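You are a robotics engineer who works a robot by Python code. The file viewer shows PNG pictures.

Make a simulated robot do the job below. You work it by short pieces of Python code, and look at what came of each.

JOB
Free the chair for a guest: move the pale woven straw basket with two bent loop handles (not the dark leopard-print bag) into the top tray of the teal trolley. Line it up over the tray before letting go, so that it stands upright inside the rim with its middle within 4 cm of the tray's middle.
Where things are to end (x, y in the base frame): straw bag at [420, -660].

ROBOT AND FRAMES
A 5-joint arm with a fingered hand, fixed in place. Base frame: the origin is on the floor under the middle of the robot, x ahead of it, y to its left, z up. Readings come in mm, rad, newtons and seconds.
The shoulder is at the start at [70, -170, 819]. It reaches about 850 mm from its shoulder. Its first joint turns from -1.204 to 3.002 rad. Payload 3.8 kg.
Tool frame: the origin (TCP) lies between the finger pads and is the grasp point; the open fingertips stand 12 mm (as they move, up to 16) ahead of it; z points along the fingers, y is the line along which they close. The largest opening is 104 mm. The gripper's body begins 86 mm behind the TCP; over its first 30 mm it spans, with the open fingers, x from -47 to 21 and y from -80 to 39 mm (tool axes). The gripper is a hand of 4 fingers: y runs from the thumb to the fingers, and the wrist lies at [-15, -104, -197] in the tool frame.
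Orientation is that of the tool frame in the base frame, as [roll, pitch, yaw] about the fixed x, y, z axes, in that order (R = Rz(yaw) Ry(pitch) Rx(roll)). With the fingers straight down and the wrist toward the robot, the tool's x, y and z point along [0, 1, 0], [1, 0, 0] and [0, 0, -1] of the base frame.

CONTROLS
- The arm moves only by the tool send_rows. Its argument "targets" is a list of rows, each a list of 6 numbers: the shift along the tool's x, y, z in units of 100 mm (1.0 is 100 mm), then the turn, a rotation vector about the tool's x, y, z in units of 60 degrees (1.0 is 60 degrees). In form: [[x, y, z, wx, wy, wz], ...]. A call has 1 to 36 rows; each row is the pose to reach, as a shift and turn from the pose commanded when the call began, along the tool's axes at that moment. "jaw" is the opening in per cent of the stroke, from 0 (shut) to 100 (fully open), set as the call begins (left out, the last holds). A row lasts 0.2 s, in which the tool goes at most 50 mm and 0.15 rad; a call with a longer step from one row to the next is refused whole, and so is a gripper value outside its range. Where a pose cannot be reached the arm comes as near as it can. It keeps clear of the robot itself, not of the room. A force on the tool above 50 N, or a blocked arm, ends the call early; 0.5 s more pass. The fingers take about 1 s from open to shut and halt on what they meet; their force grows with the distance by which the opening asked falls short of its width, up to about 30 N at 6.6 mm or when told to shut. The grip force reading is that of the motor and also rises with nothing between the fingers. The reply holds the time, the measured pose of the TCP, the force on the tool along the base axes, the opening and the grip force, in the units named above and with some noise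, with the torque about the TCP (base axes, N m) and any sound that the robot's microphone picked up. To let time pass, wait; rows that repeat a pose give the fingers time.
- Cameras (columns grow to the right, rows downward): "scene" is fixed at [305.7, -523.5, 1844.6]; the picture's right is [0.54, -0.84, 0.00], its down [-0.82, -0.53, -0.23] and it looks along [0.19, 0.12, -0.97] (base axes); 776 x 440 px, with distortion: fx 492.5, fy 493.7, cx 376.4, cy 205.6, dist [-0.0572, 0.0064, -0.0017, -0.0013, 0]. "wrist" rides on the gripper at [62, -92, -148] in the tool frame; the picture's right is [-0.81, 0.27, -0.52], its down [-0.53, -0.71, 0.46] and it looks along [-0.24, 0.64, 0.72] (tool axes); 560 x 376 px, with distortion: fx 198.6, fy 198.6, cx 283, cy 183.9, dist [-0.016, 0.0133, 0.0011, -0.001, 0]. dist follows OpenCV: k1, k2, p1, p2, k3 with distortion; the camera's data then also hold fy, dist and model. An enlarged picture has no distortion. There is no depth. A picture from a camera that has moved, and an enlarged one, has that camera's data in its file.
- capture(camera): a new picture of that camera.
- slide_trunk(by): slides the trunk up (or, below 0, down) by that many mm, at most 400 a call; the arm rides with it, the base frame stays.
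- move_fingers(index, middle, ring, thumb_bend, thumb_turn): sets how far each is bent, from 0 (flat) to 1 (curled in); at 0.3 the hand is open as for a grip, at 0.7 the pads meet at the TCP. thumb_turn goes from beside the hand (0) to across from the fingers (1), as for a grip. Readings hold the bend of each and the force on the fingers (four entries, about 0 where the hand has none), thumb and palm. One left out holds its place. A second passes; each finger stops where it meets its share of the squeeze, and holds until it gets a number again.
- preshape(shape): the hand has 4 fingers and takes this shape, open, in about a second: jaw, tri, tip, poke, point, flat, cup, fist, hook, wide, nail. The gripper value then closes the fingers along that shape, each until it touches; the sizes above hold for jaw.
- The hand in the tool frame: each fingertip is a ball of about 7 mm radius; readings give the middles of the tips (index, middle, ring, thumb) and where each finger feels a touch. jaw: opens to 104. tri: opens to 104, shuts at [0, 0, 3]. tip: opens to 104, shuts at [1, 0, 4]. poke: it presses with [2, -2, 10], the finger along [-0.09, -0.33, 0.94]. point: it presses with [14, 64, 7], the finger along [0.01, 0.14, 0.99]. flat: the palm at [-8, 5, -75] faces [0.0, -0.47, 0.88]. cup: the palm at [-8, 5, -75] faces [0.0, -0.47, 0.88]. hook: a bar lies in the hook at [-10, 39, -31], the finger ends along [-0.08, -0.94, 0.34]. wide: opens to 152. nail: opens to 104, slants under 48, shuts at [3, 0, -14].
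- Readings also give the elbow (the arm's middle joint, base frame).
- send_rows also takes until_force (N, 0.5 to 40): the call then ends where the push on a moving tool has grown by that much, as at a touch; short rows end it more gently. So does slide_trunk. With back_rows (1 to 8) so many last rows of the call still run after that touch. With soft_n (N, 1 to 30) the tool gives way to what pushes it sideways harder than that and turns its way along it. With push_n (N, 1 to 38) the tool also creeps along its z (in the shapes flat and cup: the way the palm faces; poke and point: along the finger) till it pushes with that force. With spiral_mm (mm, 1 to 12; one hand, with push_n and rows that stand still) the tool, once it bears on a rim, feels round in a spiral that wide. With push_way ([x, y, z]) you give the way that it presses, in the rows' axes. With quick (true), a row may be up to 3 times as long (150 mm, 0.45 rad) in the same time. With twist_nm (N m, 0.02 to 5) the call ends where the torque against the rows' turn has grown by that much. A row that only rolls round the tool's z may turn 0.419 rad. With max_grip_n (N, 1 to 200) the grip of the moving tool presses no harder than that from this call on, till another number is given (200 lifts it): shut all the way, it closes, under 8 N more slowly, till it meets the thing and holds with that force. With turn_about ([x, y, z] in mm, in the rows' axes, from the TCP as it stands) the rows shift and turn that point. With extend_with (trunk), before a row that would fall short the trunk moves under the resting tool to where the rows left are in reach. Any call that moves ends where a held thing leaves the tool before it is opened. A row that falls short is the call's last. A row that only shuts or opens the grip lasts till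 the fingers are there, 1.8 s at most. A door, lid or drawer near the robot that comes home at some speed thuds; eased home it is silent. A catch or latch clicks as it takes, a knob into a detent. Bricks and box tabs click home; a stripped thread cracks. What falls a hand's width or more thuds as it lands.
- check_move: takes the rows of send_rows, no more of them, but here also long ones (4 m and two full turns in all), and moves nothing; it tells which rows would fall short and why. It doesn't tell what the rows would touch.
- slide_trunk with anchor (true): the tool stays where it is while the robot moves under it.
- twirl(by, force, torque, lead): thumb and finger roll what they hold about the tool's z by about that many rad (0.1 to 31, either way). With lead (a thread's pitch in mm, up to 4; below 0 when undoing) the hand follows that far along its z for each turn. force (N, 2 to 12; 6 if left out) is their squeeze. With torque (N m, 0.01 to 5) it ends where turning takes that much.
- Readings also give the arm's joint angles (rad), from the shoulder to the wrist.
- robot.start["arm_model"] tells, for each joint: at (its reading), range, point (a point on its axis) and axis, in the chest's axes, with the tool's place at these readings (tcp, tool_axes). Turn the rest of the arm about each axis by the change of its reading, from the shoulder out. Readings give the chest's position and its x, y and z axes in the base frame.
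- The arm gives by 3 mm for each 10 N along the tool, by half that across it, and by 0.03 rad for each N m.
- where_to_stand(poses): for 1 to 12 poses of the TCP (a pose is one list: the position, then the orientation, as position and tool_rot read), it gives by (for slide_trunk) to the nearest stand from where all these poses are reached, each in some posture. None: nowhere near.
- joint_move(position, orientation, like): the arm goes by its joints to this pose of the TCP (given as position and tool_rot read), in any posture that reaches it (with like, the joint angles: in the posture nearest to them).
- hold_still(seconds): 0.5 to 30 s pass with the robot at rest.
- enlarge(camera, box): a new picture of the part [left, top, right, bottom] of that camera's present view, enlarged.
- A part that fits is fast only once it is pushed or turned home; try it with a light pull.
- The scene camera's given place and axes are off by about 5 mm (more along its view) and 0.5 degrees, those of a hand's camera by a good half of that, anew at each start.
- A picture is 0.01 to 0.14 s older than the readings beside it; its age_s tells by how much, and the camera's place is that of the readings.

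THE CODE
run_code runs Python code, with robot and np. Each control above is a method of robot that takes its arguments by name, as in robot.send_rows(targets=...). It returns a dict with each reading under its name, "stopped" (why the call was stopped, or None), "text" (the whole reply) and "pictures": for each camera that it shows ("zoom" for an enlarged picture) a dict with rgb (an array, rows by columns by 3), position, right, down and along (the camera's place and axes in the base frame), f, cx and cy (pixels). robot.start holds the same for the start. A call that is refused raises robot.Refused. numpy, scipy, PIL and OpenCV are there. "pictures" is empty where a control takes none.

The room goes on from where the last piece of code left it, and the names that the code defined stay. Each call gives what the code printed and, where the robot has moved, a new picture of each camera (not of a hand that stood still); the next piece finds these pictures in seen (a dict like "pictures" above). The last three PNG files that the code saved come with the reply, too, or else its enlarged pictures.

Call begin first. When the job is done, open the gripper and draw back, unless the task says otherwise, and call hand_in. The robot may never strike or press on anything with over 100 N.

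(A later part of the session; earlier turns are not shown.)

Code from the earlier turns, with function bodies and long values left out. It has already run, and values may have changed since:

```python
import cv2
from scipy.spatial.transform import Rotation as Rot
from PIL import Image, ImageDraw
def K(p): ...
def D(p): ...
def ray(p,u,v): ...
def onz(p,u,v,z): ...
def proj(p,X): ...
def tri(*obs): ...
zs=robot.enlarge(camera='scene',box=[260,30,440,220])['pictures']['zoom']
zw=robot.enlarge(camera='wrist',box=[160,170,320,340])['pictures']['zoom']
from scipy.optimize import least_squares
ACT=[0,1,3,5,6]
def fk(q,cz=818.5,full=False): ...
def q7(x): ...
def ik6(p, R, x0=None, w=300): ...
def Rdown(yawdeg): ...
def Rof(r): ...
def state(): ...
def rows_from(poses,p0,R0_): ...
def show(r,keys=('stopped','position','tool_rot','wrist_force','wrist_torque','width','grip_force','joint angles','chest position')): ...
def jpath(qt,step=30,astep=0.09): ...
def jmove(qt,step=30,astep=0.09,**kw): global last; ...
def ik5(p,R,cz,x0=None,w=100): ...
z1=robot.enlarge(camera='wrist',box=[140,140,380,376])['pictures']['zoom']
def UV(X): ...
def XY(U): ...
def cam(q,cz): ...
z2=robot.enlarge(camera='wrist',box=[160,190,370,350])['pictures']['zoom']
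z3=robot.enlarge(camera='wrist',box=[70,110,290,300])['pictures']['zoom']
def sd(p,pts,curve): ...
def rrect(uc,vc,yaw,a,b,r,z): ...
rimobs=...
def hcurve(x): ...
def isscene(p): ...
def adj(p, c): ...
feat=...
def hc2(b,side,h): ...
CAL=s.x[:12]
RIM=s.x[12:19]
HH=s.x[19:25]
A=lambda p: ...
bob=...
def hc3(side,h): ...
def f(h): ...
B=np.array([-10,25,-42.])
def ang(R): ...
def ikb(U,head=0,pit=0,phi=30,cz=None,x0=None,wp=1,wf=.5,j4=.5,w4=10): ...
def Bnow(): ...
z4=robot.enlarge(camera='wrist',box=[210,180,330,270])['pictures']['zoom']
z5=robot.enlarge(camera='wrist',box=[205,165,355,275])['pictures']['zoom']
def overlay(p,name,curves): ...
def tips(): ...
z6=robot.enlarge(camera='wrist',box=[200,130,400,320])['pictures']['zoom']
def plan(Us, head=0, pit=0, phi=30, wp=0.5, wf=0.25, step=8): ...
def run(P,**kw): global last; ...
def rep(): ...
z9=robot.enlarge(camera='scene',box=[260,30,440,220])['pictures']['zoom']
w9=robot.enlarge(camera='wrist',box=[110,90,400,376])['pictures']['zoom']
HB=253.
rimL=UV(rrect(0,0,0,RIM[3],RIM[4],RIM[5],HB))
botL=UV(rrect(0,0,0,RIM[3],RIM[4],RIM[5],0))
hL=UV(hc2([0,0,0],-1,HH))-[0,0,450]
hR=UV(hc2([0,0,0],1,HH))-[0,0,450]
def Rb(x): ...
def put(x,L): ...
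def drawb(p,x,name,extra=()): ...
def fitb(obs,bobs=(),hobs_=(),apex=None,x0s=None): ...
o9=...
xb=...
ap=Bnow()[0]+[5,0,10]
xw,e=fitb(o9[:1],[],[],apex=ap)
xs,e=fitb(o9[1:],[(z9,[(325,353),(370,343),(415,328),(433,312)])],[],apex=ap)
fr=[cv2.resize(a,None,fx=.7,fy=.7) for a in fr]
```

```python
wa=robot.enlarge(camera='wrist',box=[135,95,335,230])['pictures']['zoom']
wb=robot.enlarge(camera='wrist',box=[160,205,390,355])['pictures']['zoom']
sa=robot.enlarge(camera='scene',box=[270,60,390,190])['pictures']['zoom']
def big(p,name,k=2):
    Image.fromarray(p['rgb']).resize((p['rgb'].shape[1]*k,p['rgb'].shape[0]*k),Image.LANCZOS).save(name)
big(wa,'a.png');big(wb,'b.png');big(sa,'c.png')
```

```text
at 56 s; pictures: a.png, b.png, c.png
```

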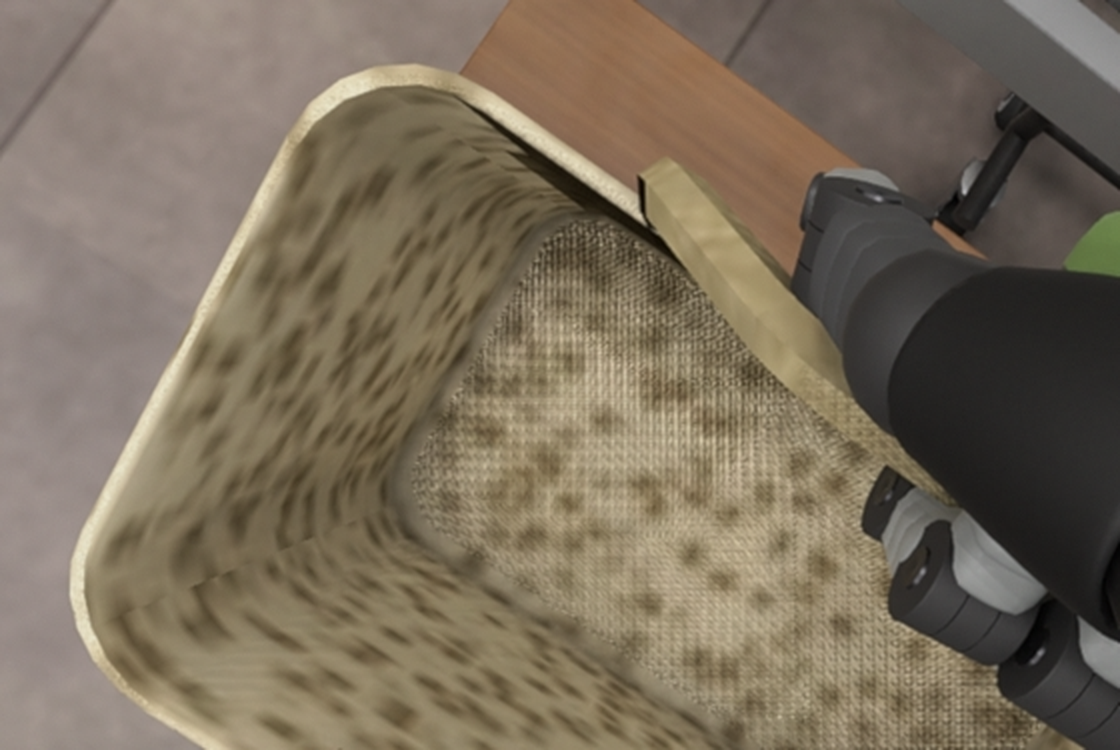

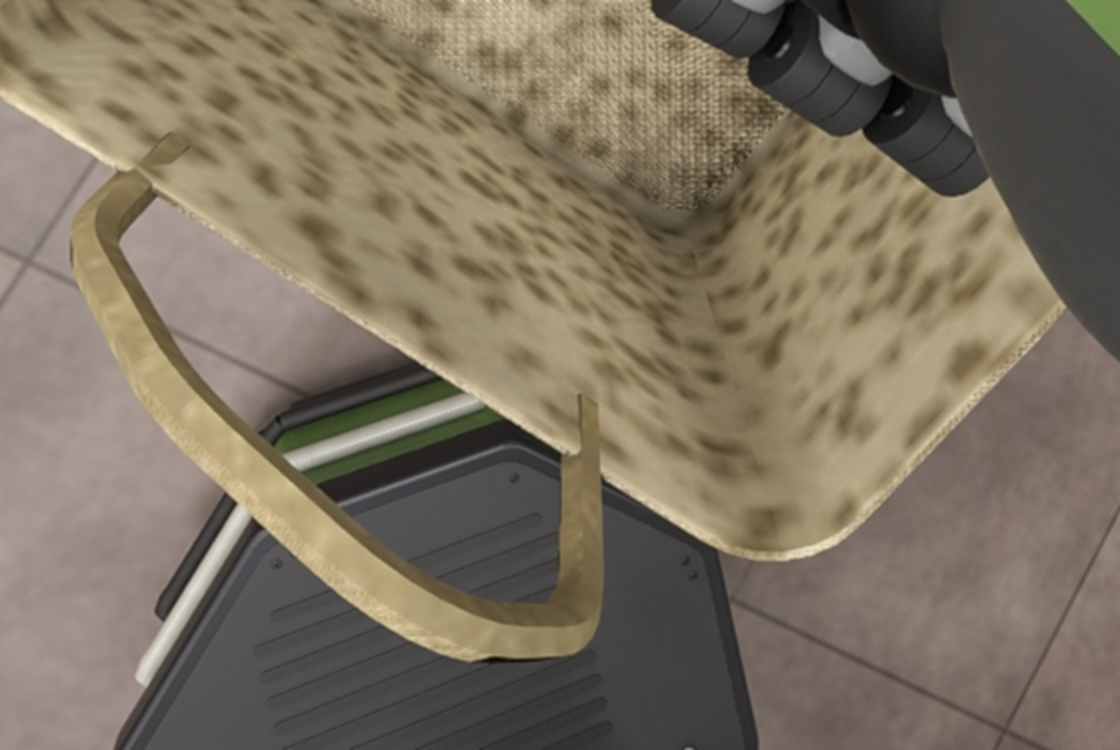

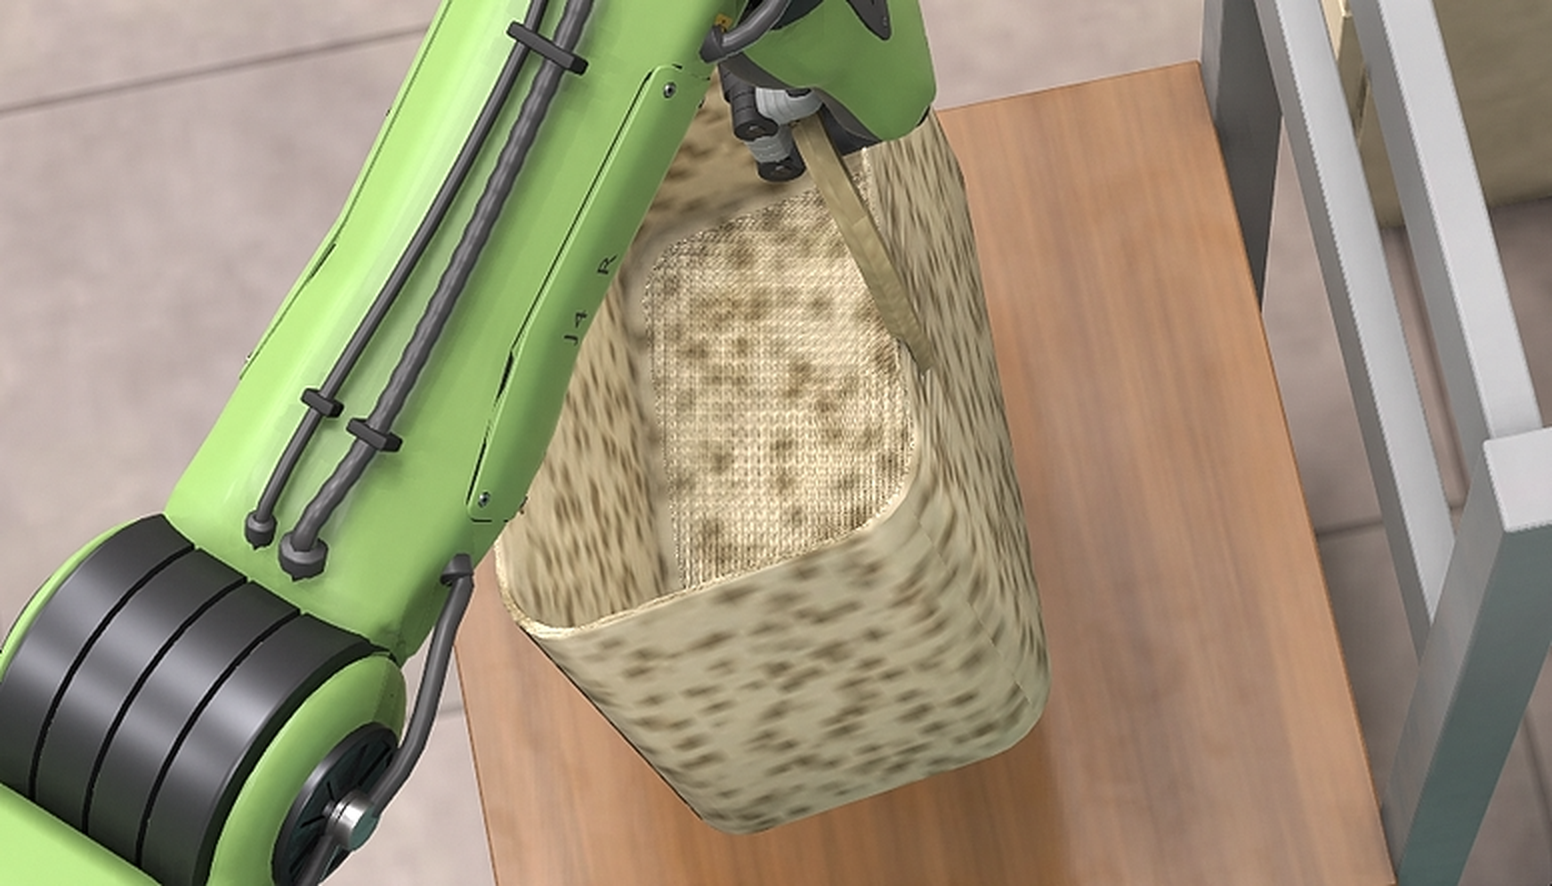

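```python
h=lambda L:[(a/2-.25,b/2-.25) for a,b in L]
rimN=[(sa,h([(497,550),(510,605),(545,633),(600,622),(720,583),(850,540),(900,495),(918,440),(905,350),(867,160)])),
(wa,h([(620,198),(540,140),(460,85),(400,74),(330,97),(285,155),(200,320),(120,475),(80,570),(95,650),(170,720)])),
(wb,h([(10,95),(110,158),(260,255),(400,350),(550,445),(700,535),(770,557),(840,537),(950,425),(1055,312)]))]
botN=[(sa,h([(745,833),(880,795),(1010,750),(1045,715),(1048,660),(1005,420),(965,185)]))]
inN=[(sa,h([(665,585),(640,330),(700,222),(810,185)])),(wa,h([(560,220),(480,330),(400,450),(410,525),(520,600),(700,715)])),(wb,h([(400,50),(520,140),(660,225),(710,215),(785,125)]))]
rim0=rimobs+[(z6,[(10,110),(30,89),(60,83),(90,94),(200,157),(330,228),(385,258),(410,295),(405,345)])]
bot0=bob
in0=[(z6,[(105,145),(70,185),(37,245),(60,275),(140,322),(230,368),(270,310),(295,255)]),(z3,[(205,205),(250,184),(290,168),(330,212),(370,265)]),(zs,[(297,170),(340,158),(385,152),(305,230),(418,220)])]
def shp(a,b,r,z): return UV(rrect(0,0,0,a,b,r,z))
def f(x):
    a,b,r,H,a2,b2,r2,zi=x[:8];x1=np.r_[x[8:11],0,0,x[11]];x2=x[12:18];c=x[18:30]
    rim=shp(a,b,r,H);bo=shp(a2,b2,r2,0);inn=shp(a2-3,b2-3,r2,zi);R=[c/np.array([5,5,8,.009,.009,.009,3,3,3,.005,.005,.005])*1.5,[x1[2]-448,.3*(zi-5)]]
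    for xx,oo in((x1,((rim,rim0,1),(bo,bot0,.6),(inn,in0,.4))),(x2,((rim,rimN,1),(bo,botN,.6),(inn,inN,.4)))):
        for L,o,w in oo:
            cu=put(xx,L)
            for p,pts in o:R.append(w*sd(adj(p,c),pts,cu))
    for k,o in feat.items():
        oo=[(adj(p,c),u,v) for p,u,v in o];X,_=tri(*oo)
        for p,u,v in oo: R.append((proj(p,X)[0]-[u,v])*np.linalg.norm(X-p['position'])/p['f']*.6)
    return np.concatenate(R)
x0=np.r_[139,77,26,253,138,77,26,5,392,591,448,0,385,615,520,15,0,0,CAL]
s=least_squares(f,x0,loss='soft_l1',f_scale=2,x_scale=[1]*8+[1,1,1,.3]+[2,2,2,.5,.5,.5]+[1,1,1,.002,.002,.002]*2,max_nfev=60)
print(s.x[:8],s.x[8:12],s.x[12:18],s.x[18:],np.abs(s.fun).mean());print(s.fun.round().astype(int))
G=s.x.copy();CAL_old=CAL.copy();CAL=G[18:]
rimL=shp(*G[:4]);botL=shp(*G[4:7],0);xb=G[12:18]
drawb(w9,xb,'a.png');drawb(z9,xb,'b.png')
```

```text
[138.797  75.428  25.831 250.896 136.38   74.124  16.239  40.532] [390.651 590.242 448.855   0.251] [358.04  591.559 534.529   9.916   6.52    2.682] [ 0.598  0.298  8.632  0.004 -0.005 -0.002 -3.162  2.468  3.291 -0.     0.001  0.002] 2.0154227101408324
[  0   0   2   1  -1   0  -2   1   2   0   0   1   1  11   1  -1   0  -3   0  -2   0   0  -1  -1  -2  -5  -4  -1  -1   0  -1   0  -2  -5  -5  -3   2
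  -1  -1  -1   0   0  -1   0 -12 -16  -5   3   1   0   3   2   1   0  -2  -1   0   0   1   2   0   0   1   1  -1   6   2   3   0  -1   0   1  -3  -1
   0  -1  -1   0   0  -1  -1   2  -1   0   1  -1  -1  -3  -2   0  -1   0  -3  -2   0   2  -2   0   1   1   4   2   0   0   3   2   0   2   2  -3  -5
   2   3   5   1  -1   2   1  -3  -1   2   5   7   1   0   2   4   3   2   0  -3  -4   1   5   8   6   2   3   3   2   0   0   1   2   0  -6 -10   7
  13  16   5   2   2 -12   0   1  -4  -5  -3  -4  -4  -1  -1   0  -1  -3  -2  -2  -4   0  -1  -2   0   2   1   0   0   1  -1  -2   2   1  -2   0   2
   1  -1   0   1   0   0   0  -1   0   0   0   0   0  -1   0   1]
at 56 s; pictures: a.png, b.png
```

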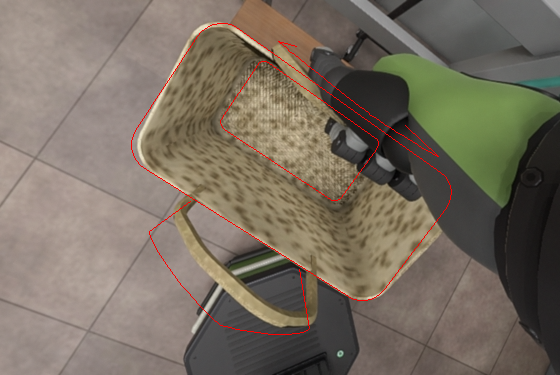

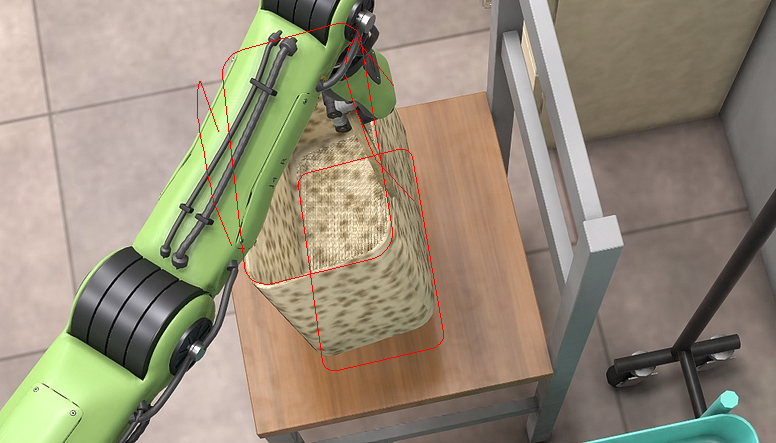

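```python
CAL=CAL_old
last=robot.slide_trunk(by=200);rep()
last=robot.slide_trunk(by=210);rep()
last=robot.hold_still(seconds=1);rep();print(last.get('touch'),last.get('mean force'),Bnow(),last['chest position'])
```

```text
F [0.0, 0.5, -4.6] T [0.11, 0.02, -0.05] bend [1.0, 1.0, 1.0, 0.82, 0.13] ff [7.6, 3.2, 5.6, 0.0, 0.4, 0.0] w 0.0 g 30.2 None
F [0.2, -0.1, -3.6] T [0.14, -0.01, 0.0] bend [1.0, 1.0, 1.0, 0.82, 0.13] ff [7.6, 3.3, 5.6, 0.1, 0.5, 0.0] w 0.0 g 30.1 None
F [0.2, -0.5, -4.8] T [0.15, 0.03, 0.03] bend [1.0, 1.0, 1.0, 0.82, 0.13] ff [7.6, 3.0, 5.8, 0.0, 0.6, 0.0] w 0.0 g 29.8 None
[[11.2, 14.9, -50.1], [-11.9, -0.4, -61.2], [-28.3, 9.8, -57.1], [39.1, 26.5, -47.5]] [0.02, 0.09, -4.47] (array([ 381.426,  608.192, 1272.524]), array([ 0.023,  1.891, 35.385])) [0.8, -0.3, 1414.5]
at 63 s; pictures: scene, wrist
```

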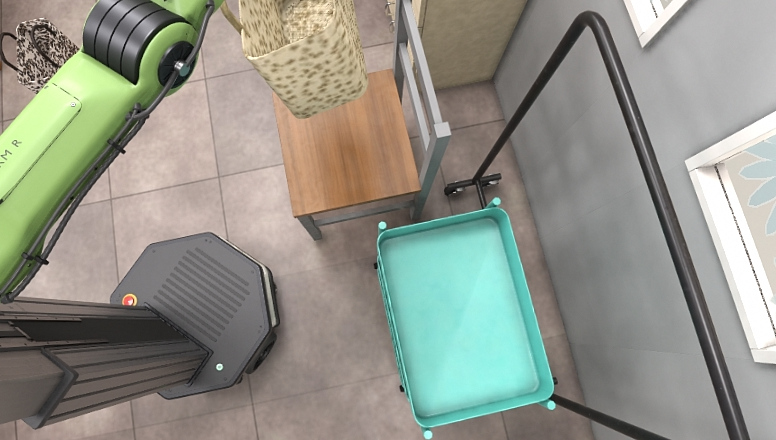

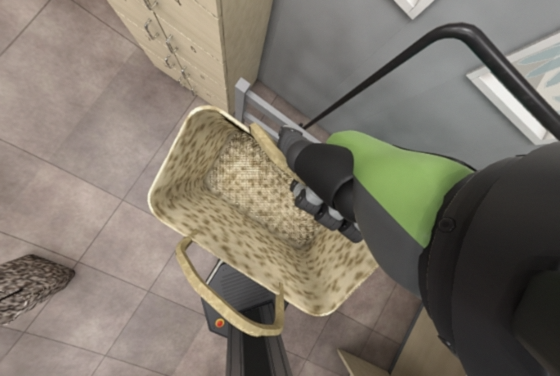

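```python
sb=robot.enlarge(camera='scene',box=[210,0,390,130])['pictures']['zoom'];big(sb,'a.png')
for U in ([300,690,1272],[200,720,1272],[50,755,1272],[-180,775,1272],[-180,760,1272]):
    x,Ub,a=ikb(U,pit=2,phi=33,cz=1414.5,x0=np.array([1.5,.5,.5,-1.9,.3,1414]),w4=0);print(x,Ub.round(),a.round(1))
```

```text
[   1.389    0.161    0.598   -1.905    0.63  1414.5  ] [ 300.  690. 1272.] [ 0.   1.5 32.1]
[   1.549    0.328    0.25    -1.904    0.459 1414.5  ] [ 200.  720. 1272.] [-0.  -3.  42.2]
[   1.544    0.585    0.25    -1.977    0.204 1414.5  ] [  50.  755. 1272.] [-0.  -2.9 46.9]
[   1.535    0.97     0.25    -1.882   -0.185 1414.5  ] [-180.  775. 1272.] [-0.  -0.8 41.9]
[   1.532    0.974    0.25    -1.953   -0.19  1414.5  ] [-180.  760. 1272.] [-0.  -0.2 46. ]
at 63 s; pictures: a.png
```

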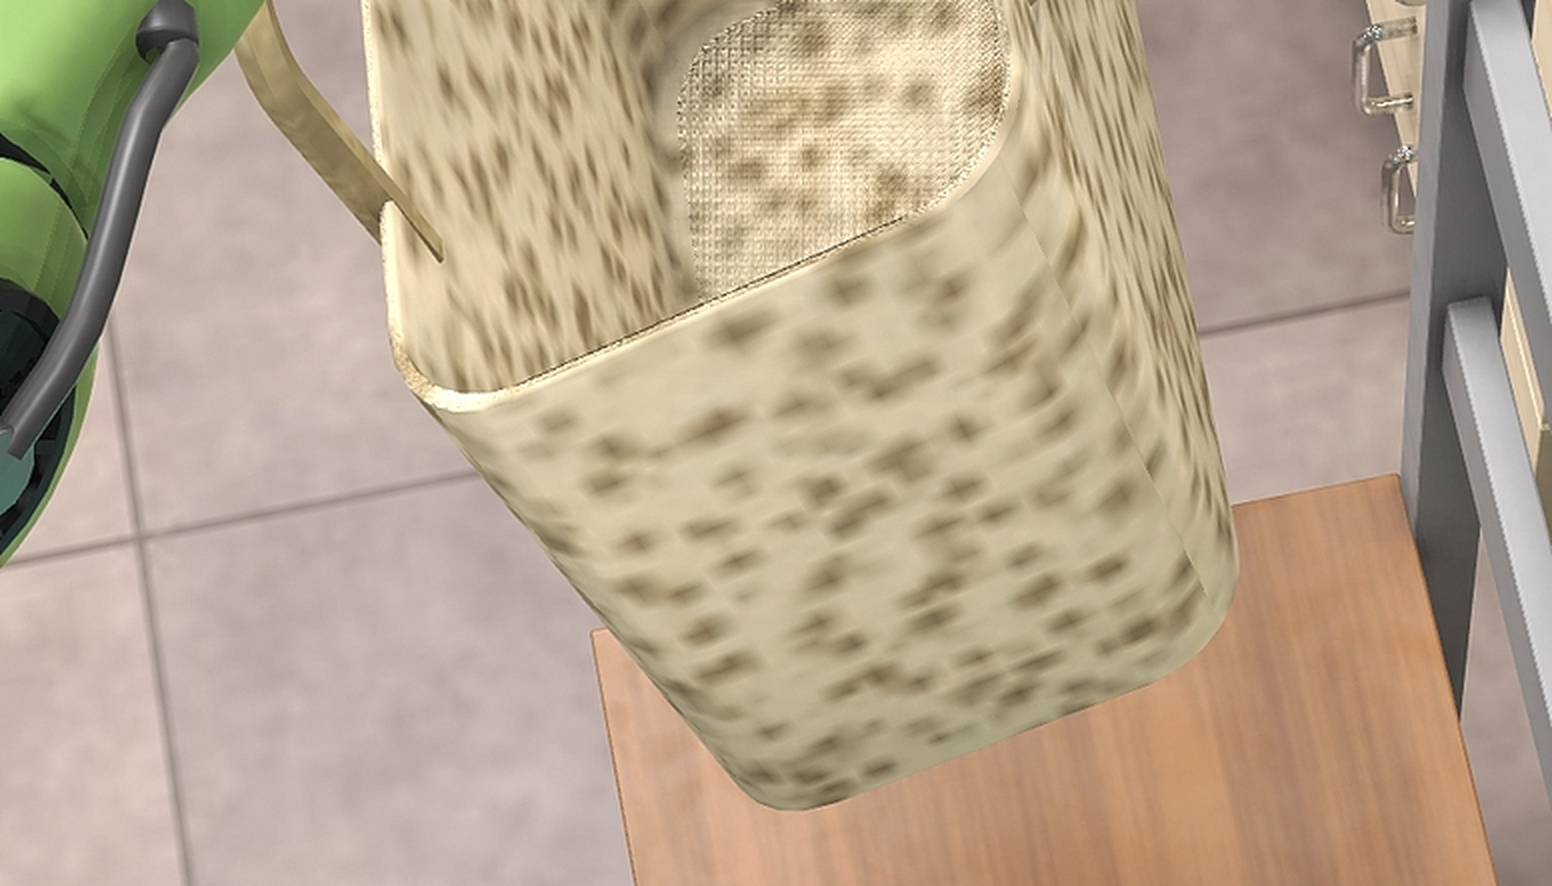

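```python
dB=np.array([381.426,608.192,1272.524])-np.array([381.0,607.8,861.3])
rimS=h([(372,20),(380,150),(392,320),(410,375),(450,402),(520,390),(700,312),(900,224),(975,170),(1012,80)])
botS=h([(790,810),(850,795),(1000,740),(1150,685),(1210,640),(1238,570),(1200,340),(1160,130)])
def fitS(free=False,wr=0):
    def f(x):
        x2=x[:6];x3=x2+np.r_[dB,0,0,0]
        a,b,r,H=x[6:10];rim=shp(a,b,r,H);bo=shp(a+x[10],b+x[10],r,0)
        R=[sd(A(sa),rimN[0][1],put(x2,rim)),sd(A(sa),botN[0][1],put(x2,bo)),sd(A(sb),rimS,put(x3,rim)),sd(A(sb),botS,put(x3,bo))]
        if wr: R+=[wr*sd(A(p),pts,put(x2,rim)) for p,pts in rimN[1:]]
        R.append((x[6:]-[139,77,26,253,0])*(0.2 if free else 10))
        return np.concatenate(R)
    s=least_squares(f,[385,615,520,15,0,0,139,77,26,253,0],loss='soft_l1',f_scale=2,x_scale=[2,2,2,.5,.5,.5,1,1,1,1,1]);print(s.x,np.abs(s.fun).mean(),UV(put(s.x,hR[21:22])));print(s.fun.round().astype(int));return s.x
xa=fitS();xf=fitS(True);xg=fitS(True,1)
```

```text
[400.017 589.447 534.232  10.07   -0.133   1.08  139.     76.9    26.003 252.984  -0.005] 3.8218359845316128 [[398.996 599.622 890.81 ]]
[  4   0  -5  -4  -1   3   5   0  -1  -1 -12  -7  -1   3   4   2  -1  10   8   4  -1  -4  -3   3  10  11   2  -3   2   7  12  11   0  -3  -4   0  -1
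   0   0   0]
[361.449 590.652 604.554  15.58   14.58    2.445 152.096  76.233  30.678 163.423  -4.114] 1.6318248081935445 [[451.992 570.405 949.002]]
[  1   1  -1   0   0  -1   0  -1  -2   0   0   2   3   2   2   2  -1  -1   0   1   1  -1  -1   1   3   3   0  -4  -2  -1   0   0   0  -1  -2   3   0
   1 -18  -1]
[358.481 595.201 606.751  14.636   9.728   3.076 142.062  74.745  25.687 182.136  -6.583] 2.366948024220204 [[419.571 580.233 957.887]]
[  0   0  -1   0   1   3   4  -1  -1   2  -7   0   3   3   2   3   0   1   1   2  -1  -3  -4   0   4   6   1 -10  -4  -1   1   3   0  -1   0  -4  -4
  -5  -4  -3  -2   1   3   4   0  -3  -2  -1   0   0   2   5   6   3   0  -2   1   0   0 -14  -1]
at 63 s; pictures: none, as the robot has not moved
```

```python
rimL=shp(139,77,26,253);botL=shp(139,77,26,0)
drawb(sb,xa[:6]+np.r_[dB,0,0,0],'a.png');drawb(sa,xa[:6],'b.png')
def shifted(p,d):
    o=dict(A(p));o['position']=o['position']-XY(d);return o
sbs=shifted(sb,dB)
def T2(*o): X,e=tri(*o);return UV(X).round(),e
print('rim near-left',T2((A(sa),535/2,630/2),(sbs,440/2,400/2)),T2((A(wb),780/2,557/2),(sbs,420/2,387/2)))
print('rim near-right',T2((A(sa),897/2,500/2),(sbs,975/2,170/2)))
print('bottom near-left',T2((A(sa),730/2,832/2),(sbs,775/2,808/2)))
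print('bottom near-right',T2((A(sa),1040/2,722/2),(sbs,1215/2,635/2)))
print('L handle inner tab near',T2((A(wb),590/2,395/2),(sbs,442/2,260/2)),T2((A(sa),524/2,510/2),(sbs,442/2,260/2)))
print('inner far-left',T2((A(wa),398/2,495/2),(sbs,665/2,55/2)),T2((A(sa),645/2,255/2),(sbs,665/2,55/2)))
```

```text
rim near-left (array([260., 480., 775.]), [0.2, 0.2]) (array([259., 479., 782.]), [1.7, 1.7])
rim near-right (array([264., 606., 816.]), [1.3, 1.3])
bottom near-left (array([231., 522., 598.]), [0.1, 0.1])
bottom near-right (array([238., 646., 636.]), [0.1, 0.1])
L handle inner tab near (array([313., 482., 746.]), [1.0, 1.0]) (array([318., 480., 740.]), [0.1, 0.1])
inner far-left (array([497., 530., 558.]), [2.2, 2.2]) (array([496., 529., 559.]), [1.3, 1.3])
at 63 s; pictures: a.png, b.png
```

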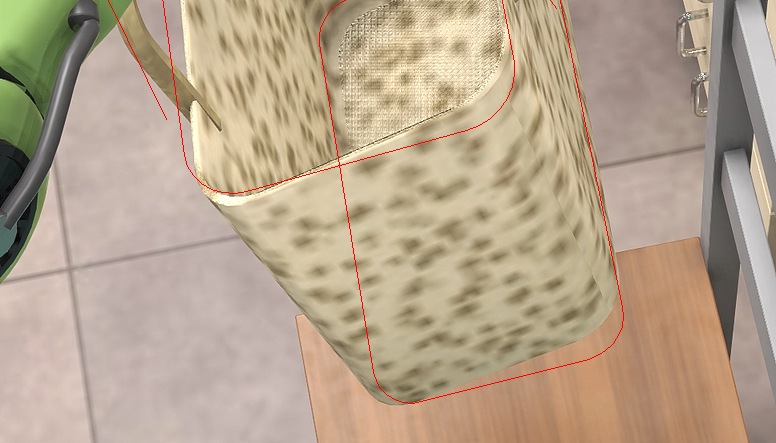

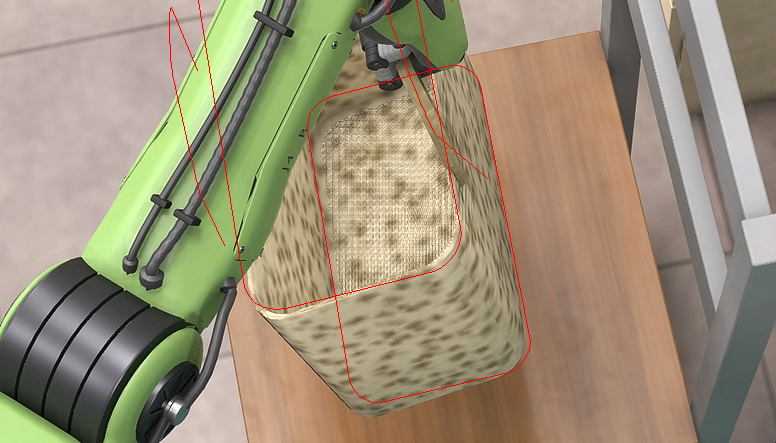

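```python
print('bottom near-left',T2((A(zs),333,364),(A(zw),208,311),(A(z1),220,275),(A(z2),44,243),(A(z3),292,355)))
print('bottom far-left',T2((A(zw),165,143),(A(z1),178,130),(A(z2),150,16)))
print('bottom near-right',T2((A(zs),443,341),(A(z3),372,300)))
print('inner far-left',T2((A(zs),297,168),(A(z3),204,208),(A(z6),37,250)))
print('inner far-right',T2((A(zs),403,155),(A(z3),292,167),(A(z6),108,144),(A(z4),70,125),(A(z5),72,143)))
for z in (450,480,510):
    def f(x): return np.concatenate([sd(A(p),pts,rrect(x[2],x[3],0,x[0],x[1],25,z)) for p,pts in bob+[(z3,[(295,355),(330,338),(370,303)])]])
    s=least_squares(lambda x:np.r_[f(x),.3*(x[2:]-RIM[:2])],[135,75,392,591]);print(z,s.x,s.fun.round())
big(z2,'a.png');big(z1,'b.png')
```

```text
bottom near-left (array([261., 519., 466.]), [3.2, 4.2, 2.8, 5.5, 1.8])
bottom far-left (array([523., 522., 433.]), [1.5, 2.6, 2.0])
bottom near-right (array([258., 656., 459.]), [7.2, 7.2])
inner far-left (array([521., 527., 481.]), [1.9, 6.1, 8.1])
inner far-right (array([516., 663., 480.]), [4.0, 6.2, 1.4, 2.7, 4.6])
450 [133.429  77.494 387.074 590.7  ] [ 2.  5.  2. -0. -4. -2.  2. -2. -1. -0.  1. -1.  2.  0.  3.  0. -5.  1. -2. -0.]
480 [129.697  85.508 382.305 590.809] [ -1.  -3.  -5.   0. -10.  -8.  -5.   2.  -2.   0.   1.   6.   2.   3.   6.   6.  -6.  -0.  -3.  -0.]
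510 [145.542  93.322 392.641 591.734] [ -4.  -6.  -9.  -1. -16. -15. -13.   0.   4.  -0.   1.  12.  10.   4.   7.  12.  -2.   4.  -0.   0.]
at 63 s; pictures: a.png, b.png
```

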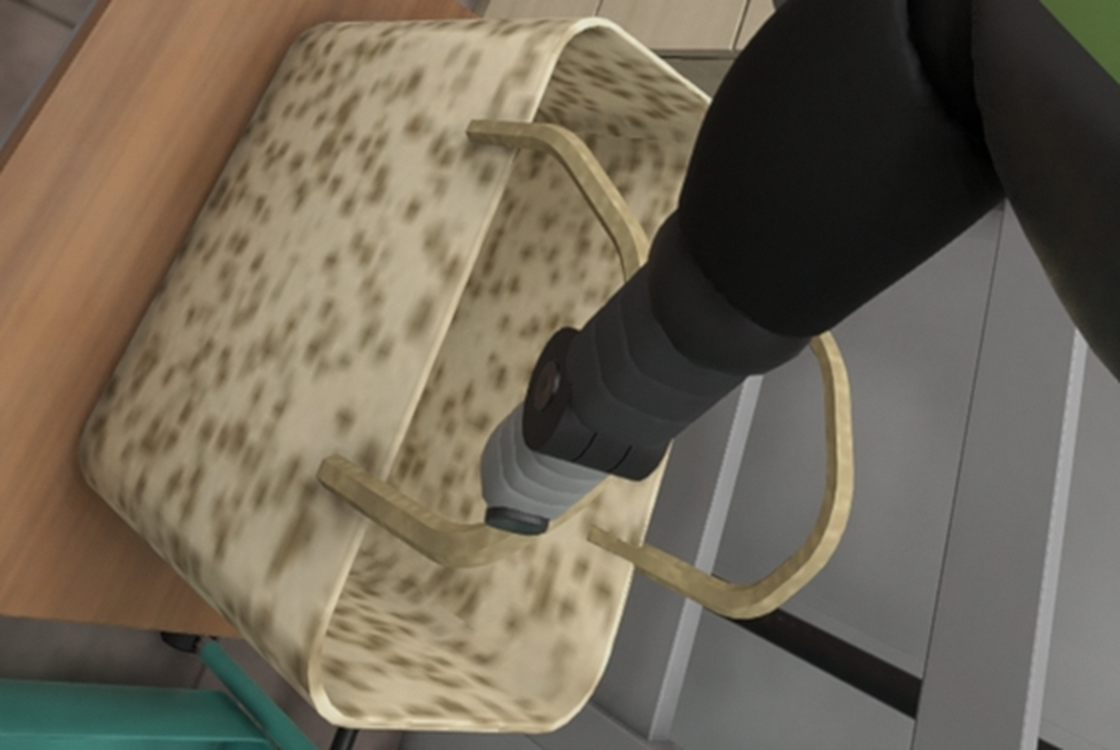

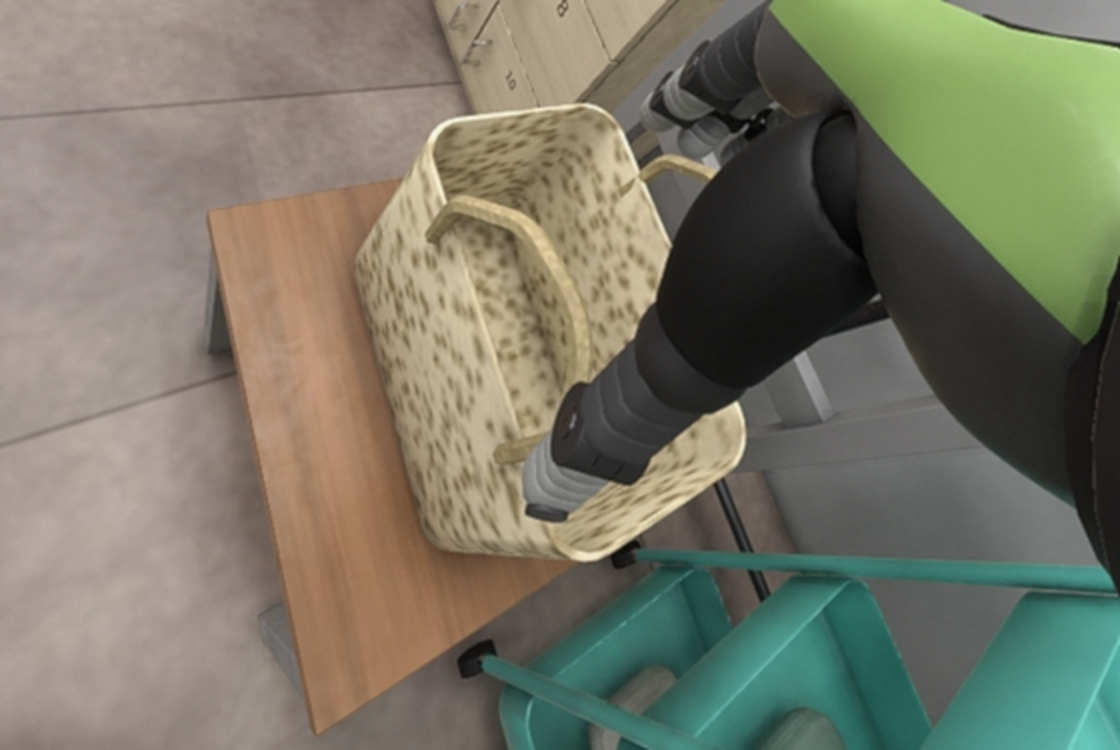

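```python
from scipy.interpolate import CubicSpline
def plan2(Us,n,head=0,pit=2,phi=35,wp=1,wf=.3,ease=True):
    p,R,q,cz=state();pm,Rm=fk(q,cz)
    off=UV(p+R@B)-UV(pm+Rm@B);a0=ang(Rm);hoff=ang(R)[0]-a0[0]
    W=np.array([UV(p+R@B)]+[np.array(U,float) for U in Us]);d=np.r_[0,np.cumsum(np.linalg.norm(np.diff(W,axis=0),axis=1))]
    cs=CubicSpline(d/d[-1],W,bc_type='natural');x=np.r_[q[ACT],cz];out=[(pm,Rm)];info=[]
    for k in range(1,n+1):
        t=k/n
        if ease:t=.5-.5*np.cos(np.pi*t)
        x,Ub,a=ikb(cs(t)-off,head=a0[0]+(head-hoff-a0[0])*t,pit=a0[1]+(pit-a0[1])*t,phi=a0[2]+(phi-a0[2])*t,cz=cz,x0=x,wp=wp,wf=wf,w4=0)
        out.append(fk(q7(x),cz));info.append((x[:5].round(2),(Ub+off).round(),a.round(1)))
    return out,info
P,info=plan2([[300,668,1272],[200,724,1272],[110,758,1272]],33)
for i in info[::3]+info[-1:]:print(i)
print(robot.check_move(targets=rows_from(P[1:],*P[0]))['text'])
```

```text
(array([ 1.39, -0.02,  0.6 , -1.95,  0.8 ]), array([ 381.,  609., 1273.]), array([ 0.1,  1.9, 35.4]))
(array([ 1.38, -0.  ,  0.64, -1.97,  0.79]), array([ 373.,  615., 1272.]), array([ 0.1,  1.9, 35.1]))
(array([ 1.38,  0.03,  0.63, -1.98,  0.75]), array([ 355.,  628., 1272.]), array([ 0.1,  0.9, 35.5]))
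(array([ 1.41,  0.08,  0.57, -1.98,  0.7 ]), array([ 329.,  648., 1272.]), array([ 0.1, -0.6, 36.5]))
(array([ 1.42,  0.15,  0.53, -1.98,  0.64]), array([ 297.,  670., 1272.]), array([ 0.1, -1.8, 37.3]))
(array([ 1.44,  0.22,  0.5 , -1.98,  0.57]), array([ 260.,  693., 1272.]), array([ 0.1, -2.6, 38. ]))
(array([ 1.44,  0.29,  0.48, -1.98,  0.5 ]), array([ 221.,  714., 1272.]), array([ 0.1, -3.2, 38.6]))
(array([ 1.55,  0.36,  0.25, -1.89,  0.43]), array([ 183.,  731., 1272.]), array([ 0.1, -2.5, 41.4]))
(array([ 1.55,  0.42,  0.25, -1.89,  0.37]), array([ 151.,  744., 1272.]), array([ 0.1, -2.4, 41.7]))
(array([ 1.55,  0.46,  0.25, -1.89,  0.33]), array([ 126.,  752., 1272.]), array([ 0.1, -2.2, 41.8]))
(array([ 1.55,  0.49,  0.25, -1.89,  0.3 ]), array([ 113.,  757., 1272.]), array([ 0.1, -2.1, 41.8]))
(array([ 1.55,  0.49,  0.25, -1.89,  0.3 ]), array([ 110.,  758., 1272.]), array([ 0.1, -2.1, 41.8]))
every row is in reach
fingertips at the last pose, as now bent (base frame): [[625.0, -442.0, 1306.0], [614.0, -456.0, 1311.0], [603.0, -469.0, 1317.0], [665.0, -440.0, 1254.0]]
at 63 s; pictures: scene, wrist
```

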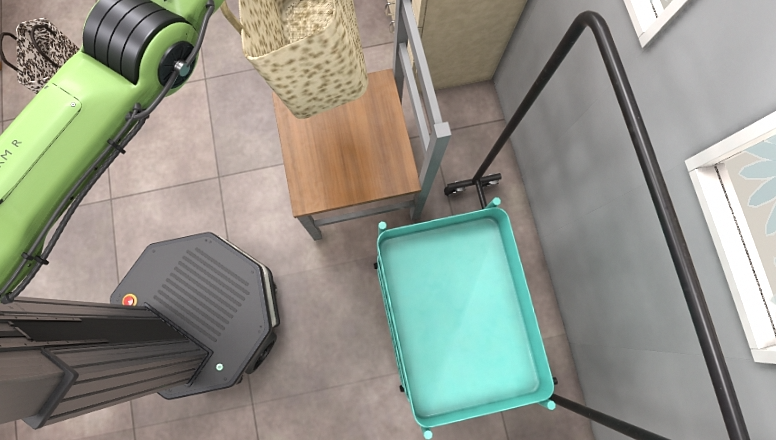

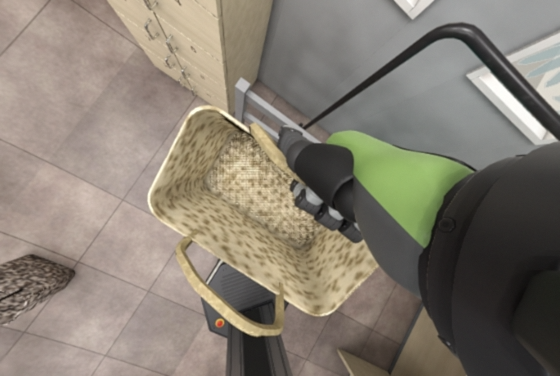

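```python
def plan2(Us,n,head=0,pit=2,phi=35,wp=1,wf=.3,ease=True,j4=.4,w4=40):
    p,R,q,cz=state();pm,Rm=fk(q,cz)
    off=UV(p+R@B)-UV(pm+Rm@B);a0=ang(Rm);hoff=ang(R)[0]-a0[0]
    W=np.array([UV(p+R@B)]+[np.array(U,float) for U in Us]);d=np.r_[0,np.cumsum(np.linalg.norm(np.diff(W,axis=0),axis=1))]
    cs=CubicSpline(d/d[-1],W,bc_type='natural');x=np.r_[q[ACT],cz];out=[(pm,Rm)];info=[]
    for k in range(1,n+1):
        t=k/n
        if ease:t=.5-.5*np.cos(np.pi*t)
        x,Ub,a=ikb(cs(t)-off,head=a0[0]+(head-hoff-a0[0])*t,pit=a0[1]+(pit-a0[1])*t,phi=a0[2]+(phi-a0[2])*t,cz=cz,x0=x,wp=wp,wf=wf,w4=w4,j4=q[3]+(j4-q[3])*t)
        out.append(fk(q7(x),cz));info.append((x[:5].round(2),(Ub+off).round(),a.round(1)))
    return out,info
P,info=plan2([[300,675,1272],[200,730,1272],[110,762,1272]],33,pit=-1,phi=39,j4=.36)
for i in info[::3]+info[-1:]:print(i)
run(P);last=robot.hold_still(seconds=1);rep()
```

```text
(array([ 1.39, -0.02,  0.6 , -1.95,  0.8 ]), array([ 381.,  609., 1273.]), array([ 0.1,  1.9, 35.4]))
(array([ 1.4 , -0.  ,  0.6 , -1.95,  0.79]), array([ 373.,  616., 1272.]), array([ 0.1,  1.5, 35.5]))
(array([ 1.4 ,  0.03,  0.58, -1.96,  0.75]), array([ 356.,  630., 1272.]), array([ 0.1,  0.9, 35.6]))
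(array([ 1.41,  0.09,  0.56, -1.95,  0.7 ]), array([ 331.,  651., 1272.]), array([ 0.1,  0. , 35.8]))
(array([ 1.43,  0.15,  0.53, -1.95,  0.64]), array([ 299.,  675., 1272.]), array([ 0.1, -0.8, 36. ]))
(array([ 1.44,  0.22,  0.49, -1.94,  0.57]), array([ 262.,  699., 1272.]), array([ 0.1, -1.7, 36.6]))
(array([ 1.46,  0.29,  0.45, -1.94,  0.5 ]), array([ 223.,  720., 1272.]), array([ 0.1, -2.4, 37.5]))
(array([ 1.47,  0.36,  0.41, -1.94,  0.43]), array([ 184.,  736., 1272.]), array([ 0.1, -2.9, 38.5]))
(array([ 1.48,  0.42,  0.38, -1.93,  0.37]), array([ 151.,  748., 1272.]), array([ 0.1, -3. , 39.3]))
(array([ 1.49,  0.46,  0.36, -1.92,  0.33]), array([ 127.,  757., 1272.]), array([ 0.1, -3. , 39.7]))
(array([ 1.5 ,  0.48,  0.35, -1.92,  0.3 ]), array([ 113.,  761., 1272.]), array([ 0.1, -2.9, 39.9]))
(array([ 1.5 ,  0.49,  0.35, -1.92,  0.3 ]), array([ 110.,  762., 1272.]), array([ 0.1, -2.9, 39.9]))
{'stopped': None, 'position': [591.7, -423.2, 1255.7], 'tool_rot': [-2.449, 0.05, 0.784], 'wrist_force': [0.0, 0.0, -4.9], 'wrist_torque': [0.13, -0.06, -0.01], 'width': 0.0, 'grip_force': 29.7, 'joint angles': [1.499, 0.487, 0.0, 0.353, 0.0, -1.918, 0.302], 'chest position': [0.7, -0.8, 1414.6]}
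B (array([ 109.913,  763.688, 1272.539]), array([ 0.08 , -2.865, 39.683])) fingers [8.1, 2.9, 7.9, 0.1, 3.2, 0.0]
F [0.8, -0.7, -4.3] T [0.15, -0.01, -0.06] bend [1.0, 1.0, 1.0, 0.74, 0.13] ff [8.2, 2.9, 7.9, 0.0, 3.3, 0.0] w 0.0 g 29.9 None
at 72 s; pictures: scene, wrist
```

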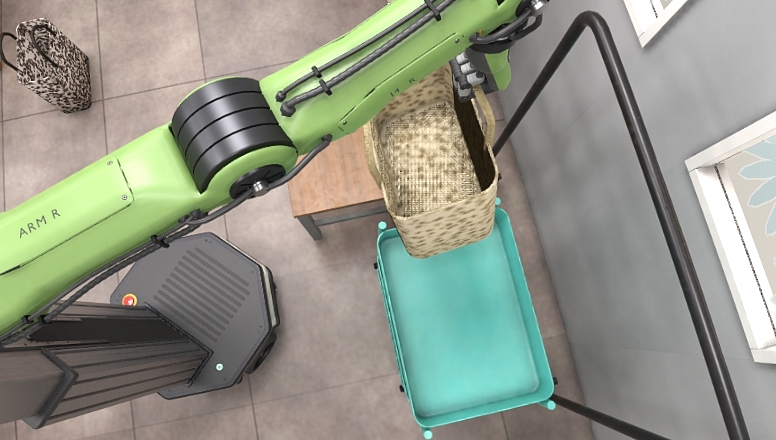

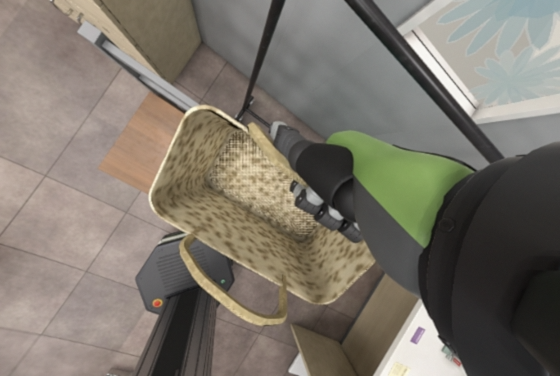

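```python
sc=robot.enlarge(camera='scene',box=[340,50,540,280])['pictures']['zoom'];big(sc,'a.png')
P,info=plan2([[0,782,1272],[-90,787,1272],[-178,780,1272]],30,pit=2,phi=39,j4=.34)
for i in info[::5]+info[-1:]:print(i)
run(P);last=robot.hold_still(seconds=1.5);rep();print(last.get('mean force'))
wd=robot.enlarge(camera='wrist',box=[110,70,420,376])['pictures']['zoom'];big(wd,'b.png')
```

```text
(array([ 1.5 ,  0.49,  0.35, -1.92,  0.3 ]), array([ 109.,  764., 1273.]), array([ 0.1, -2.9, 39.7]))
(array([ 1.5 ,  0.53,  0.35, -1.93,  0.26]), array([  83.,  769., 1272.]), array([ 0.1, -3. , 40.5]))
(array([ 1.5 ,  0.63,  0.33, -1.93,  0.16]), array([  25.,  779., 1272.]), array([ 0.1, -3. , 41.3]))
(array([ 1.51,  0.75,  0.31, -1.91,  0.04]), array([ -49.,  786., 1272.]), array([ 0.1, -2.6, 41.4]))
(array([ 1.52,  0.86,  0.29, -1.89, -0.08]), array([-119.,  786., 1272.]), array([ 0. , -2. , 41.4]))
(array([ 1.53,  0.94,  0.27, -1.88, -0.16]), array([-166.,  781., 1272.]), array([-0. , -1.5, 41.1]))
(array([ 1.53,  0.96,  0.26, -1.87, -0.18]), array([-178.,  780., 1272.]), array([-0. , -1.3, 40.9]))
{'stopped': None, 'position': [398.6, -638.7, 1255.0], 'tool_rot': [-2.425, 0.026, 0.786], 'wrist_force': [0.2, 0.0, -4.7], 'wrist_torque': [0.2, 0.02, -0.01], 'width': 0.0, 'grip_force': 30.4, 'joint angles': [1.525, 0.962, 0.0, 0.26, 0.0, -1.869, -0.176], 'chest position': [0.6, -0.8, 1417.4]}
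B (array([-179.349,  779.925, 1270.504]), array([-0.034, -1.49 , 41.058])) fingers [8.3, 2.6, 7.0, 0.0, 3.2, 0.0]
F [0.9, 1.1, -4.1] T [0.2, -0.01, 0.04] bend [1.0, 1.0, 1.0, 0.74, 0.13] ff [8.3, 2.7, 7.0, 0.0, 3.1, 0.0] w 0.0 g 30.0 None
[-0.05, -0.07, -4.36]
at 80 s; pictures: scene, wrist, a.png, b.png
```

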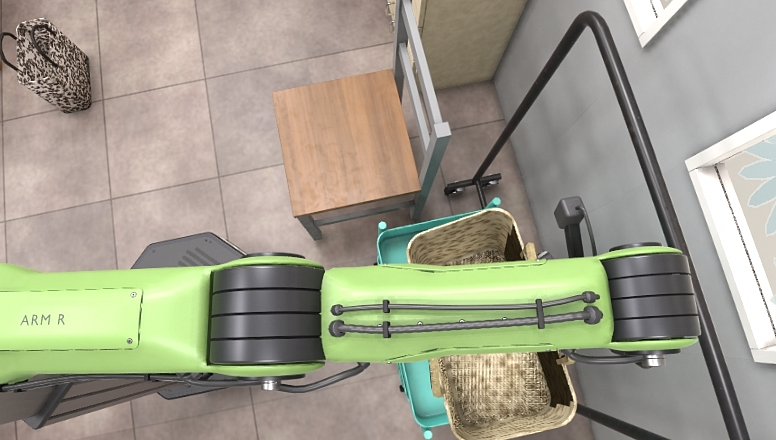

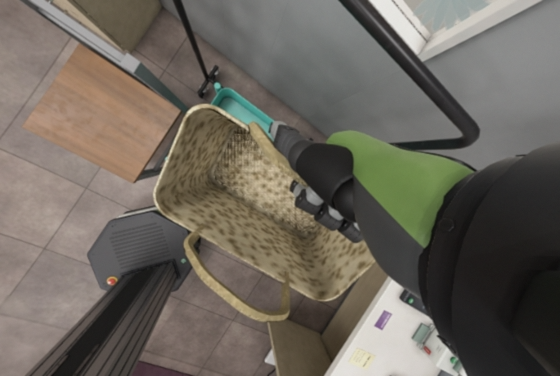

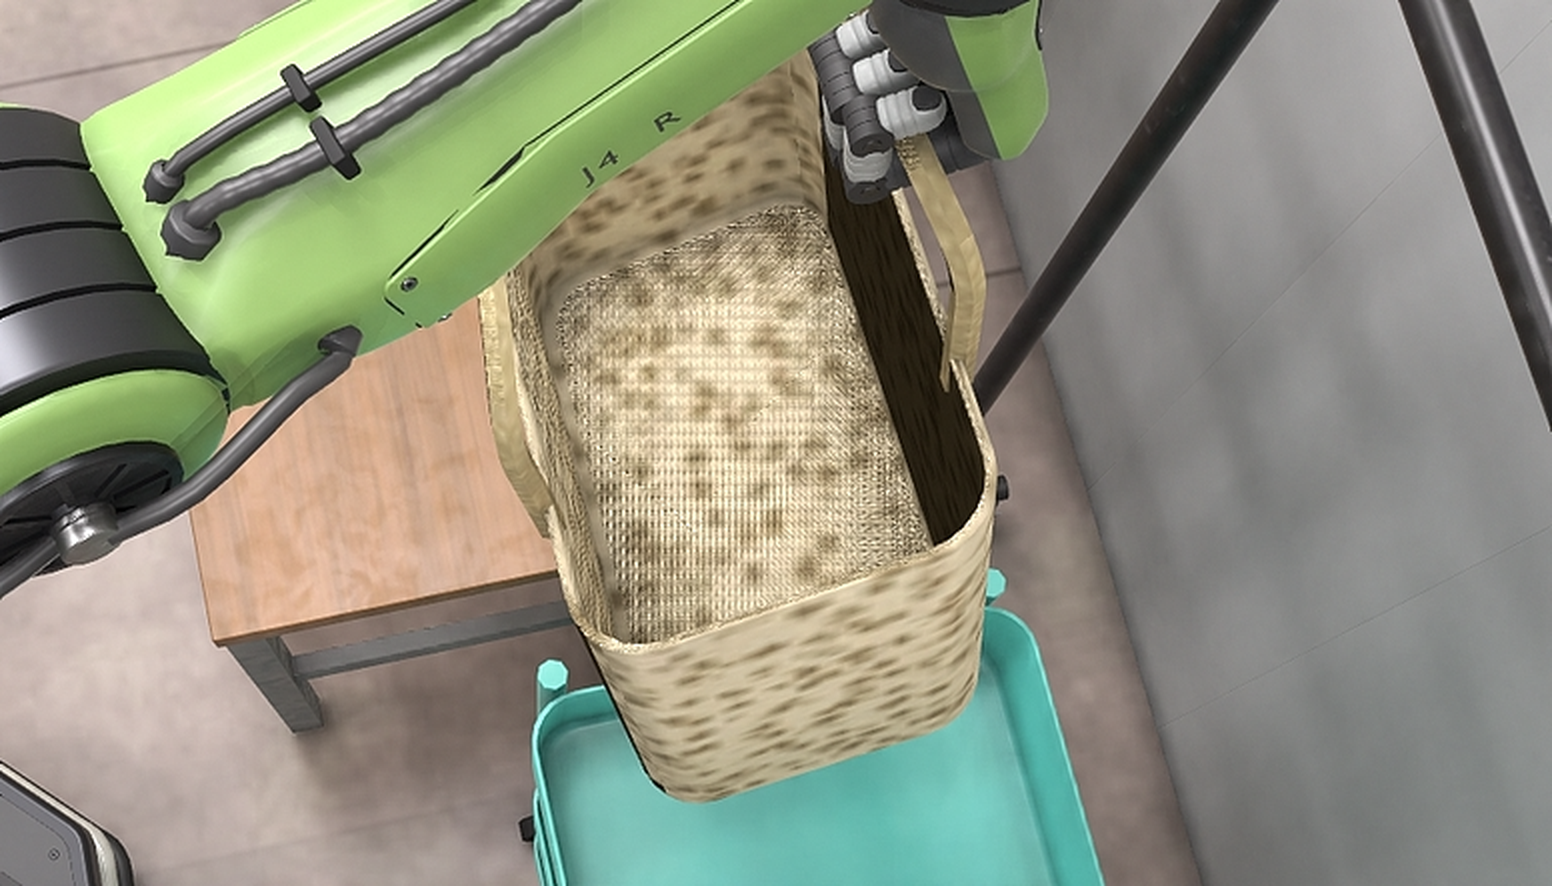

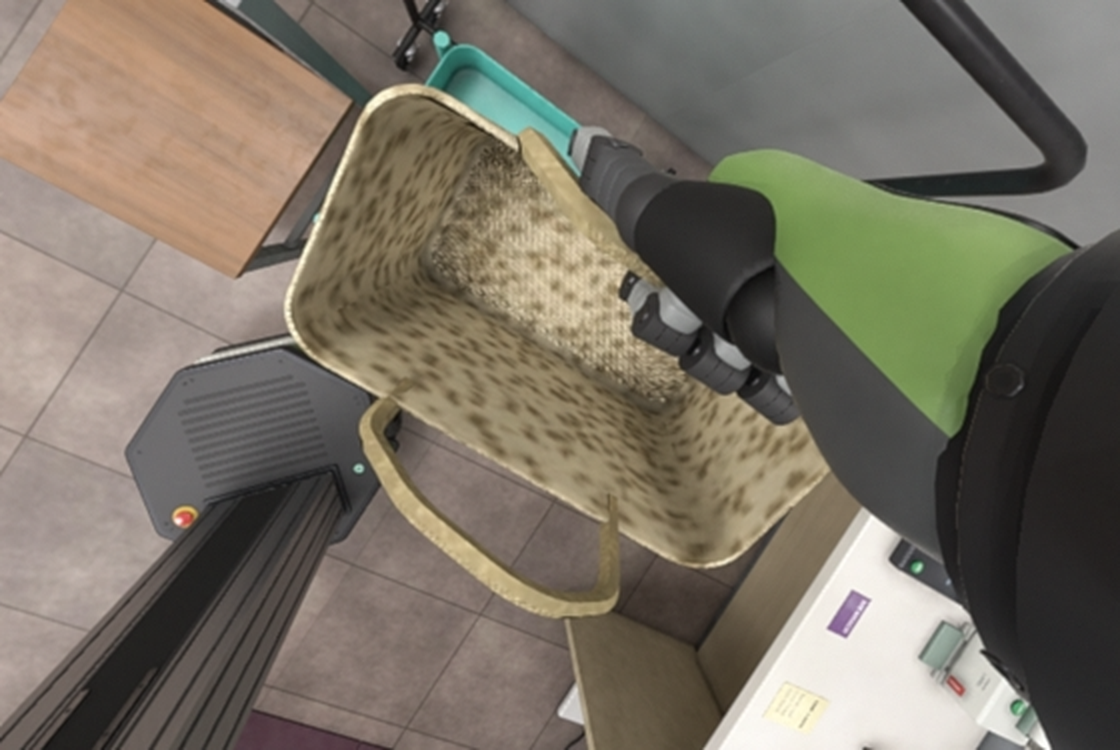

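```python
last=robot.slide_trunk(by=-95,until_force=2);rep();print(Bnow())
last=robot.hold_still(seconds=1)
se=robot.enlarge(camera='scene',box=[350,190,610,440])['pictures']['zoom'];big(se,'a.png')
we=robot.enlarge(camera='wrist',box=[130,60,400,340])['pictures']['zoom'];big(we,'b.png')
```

```text
F [0.5, 0.6, -4.3] T [0.18, -0.01, -0.01] bend [1.0, 1.0, 1.0, 0.74, 0.13] ff [8.4, 2.4, 7.0, 0.0, 3.2, 0.1] w 0.0 g 29.6 None
(array([-178.028,  779.638, 1177.058]), array([ 0.08 , -1.49 , 41.115]))
at 87 s; pictures: scene, wrist, a.png, b.png
```

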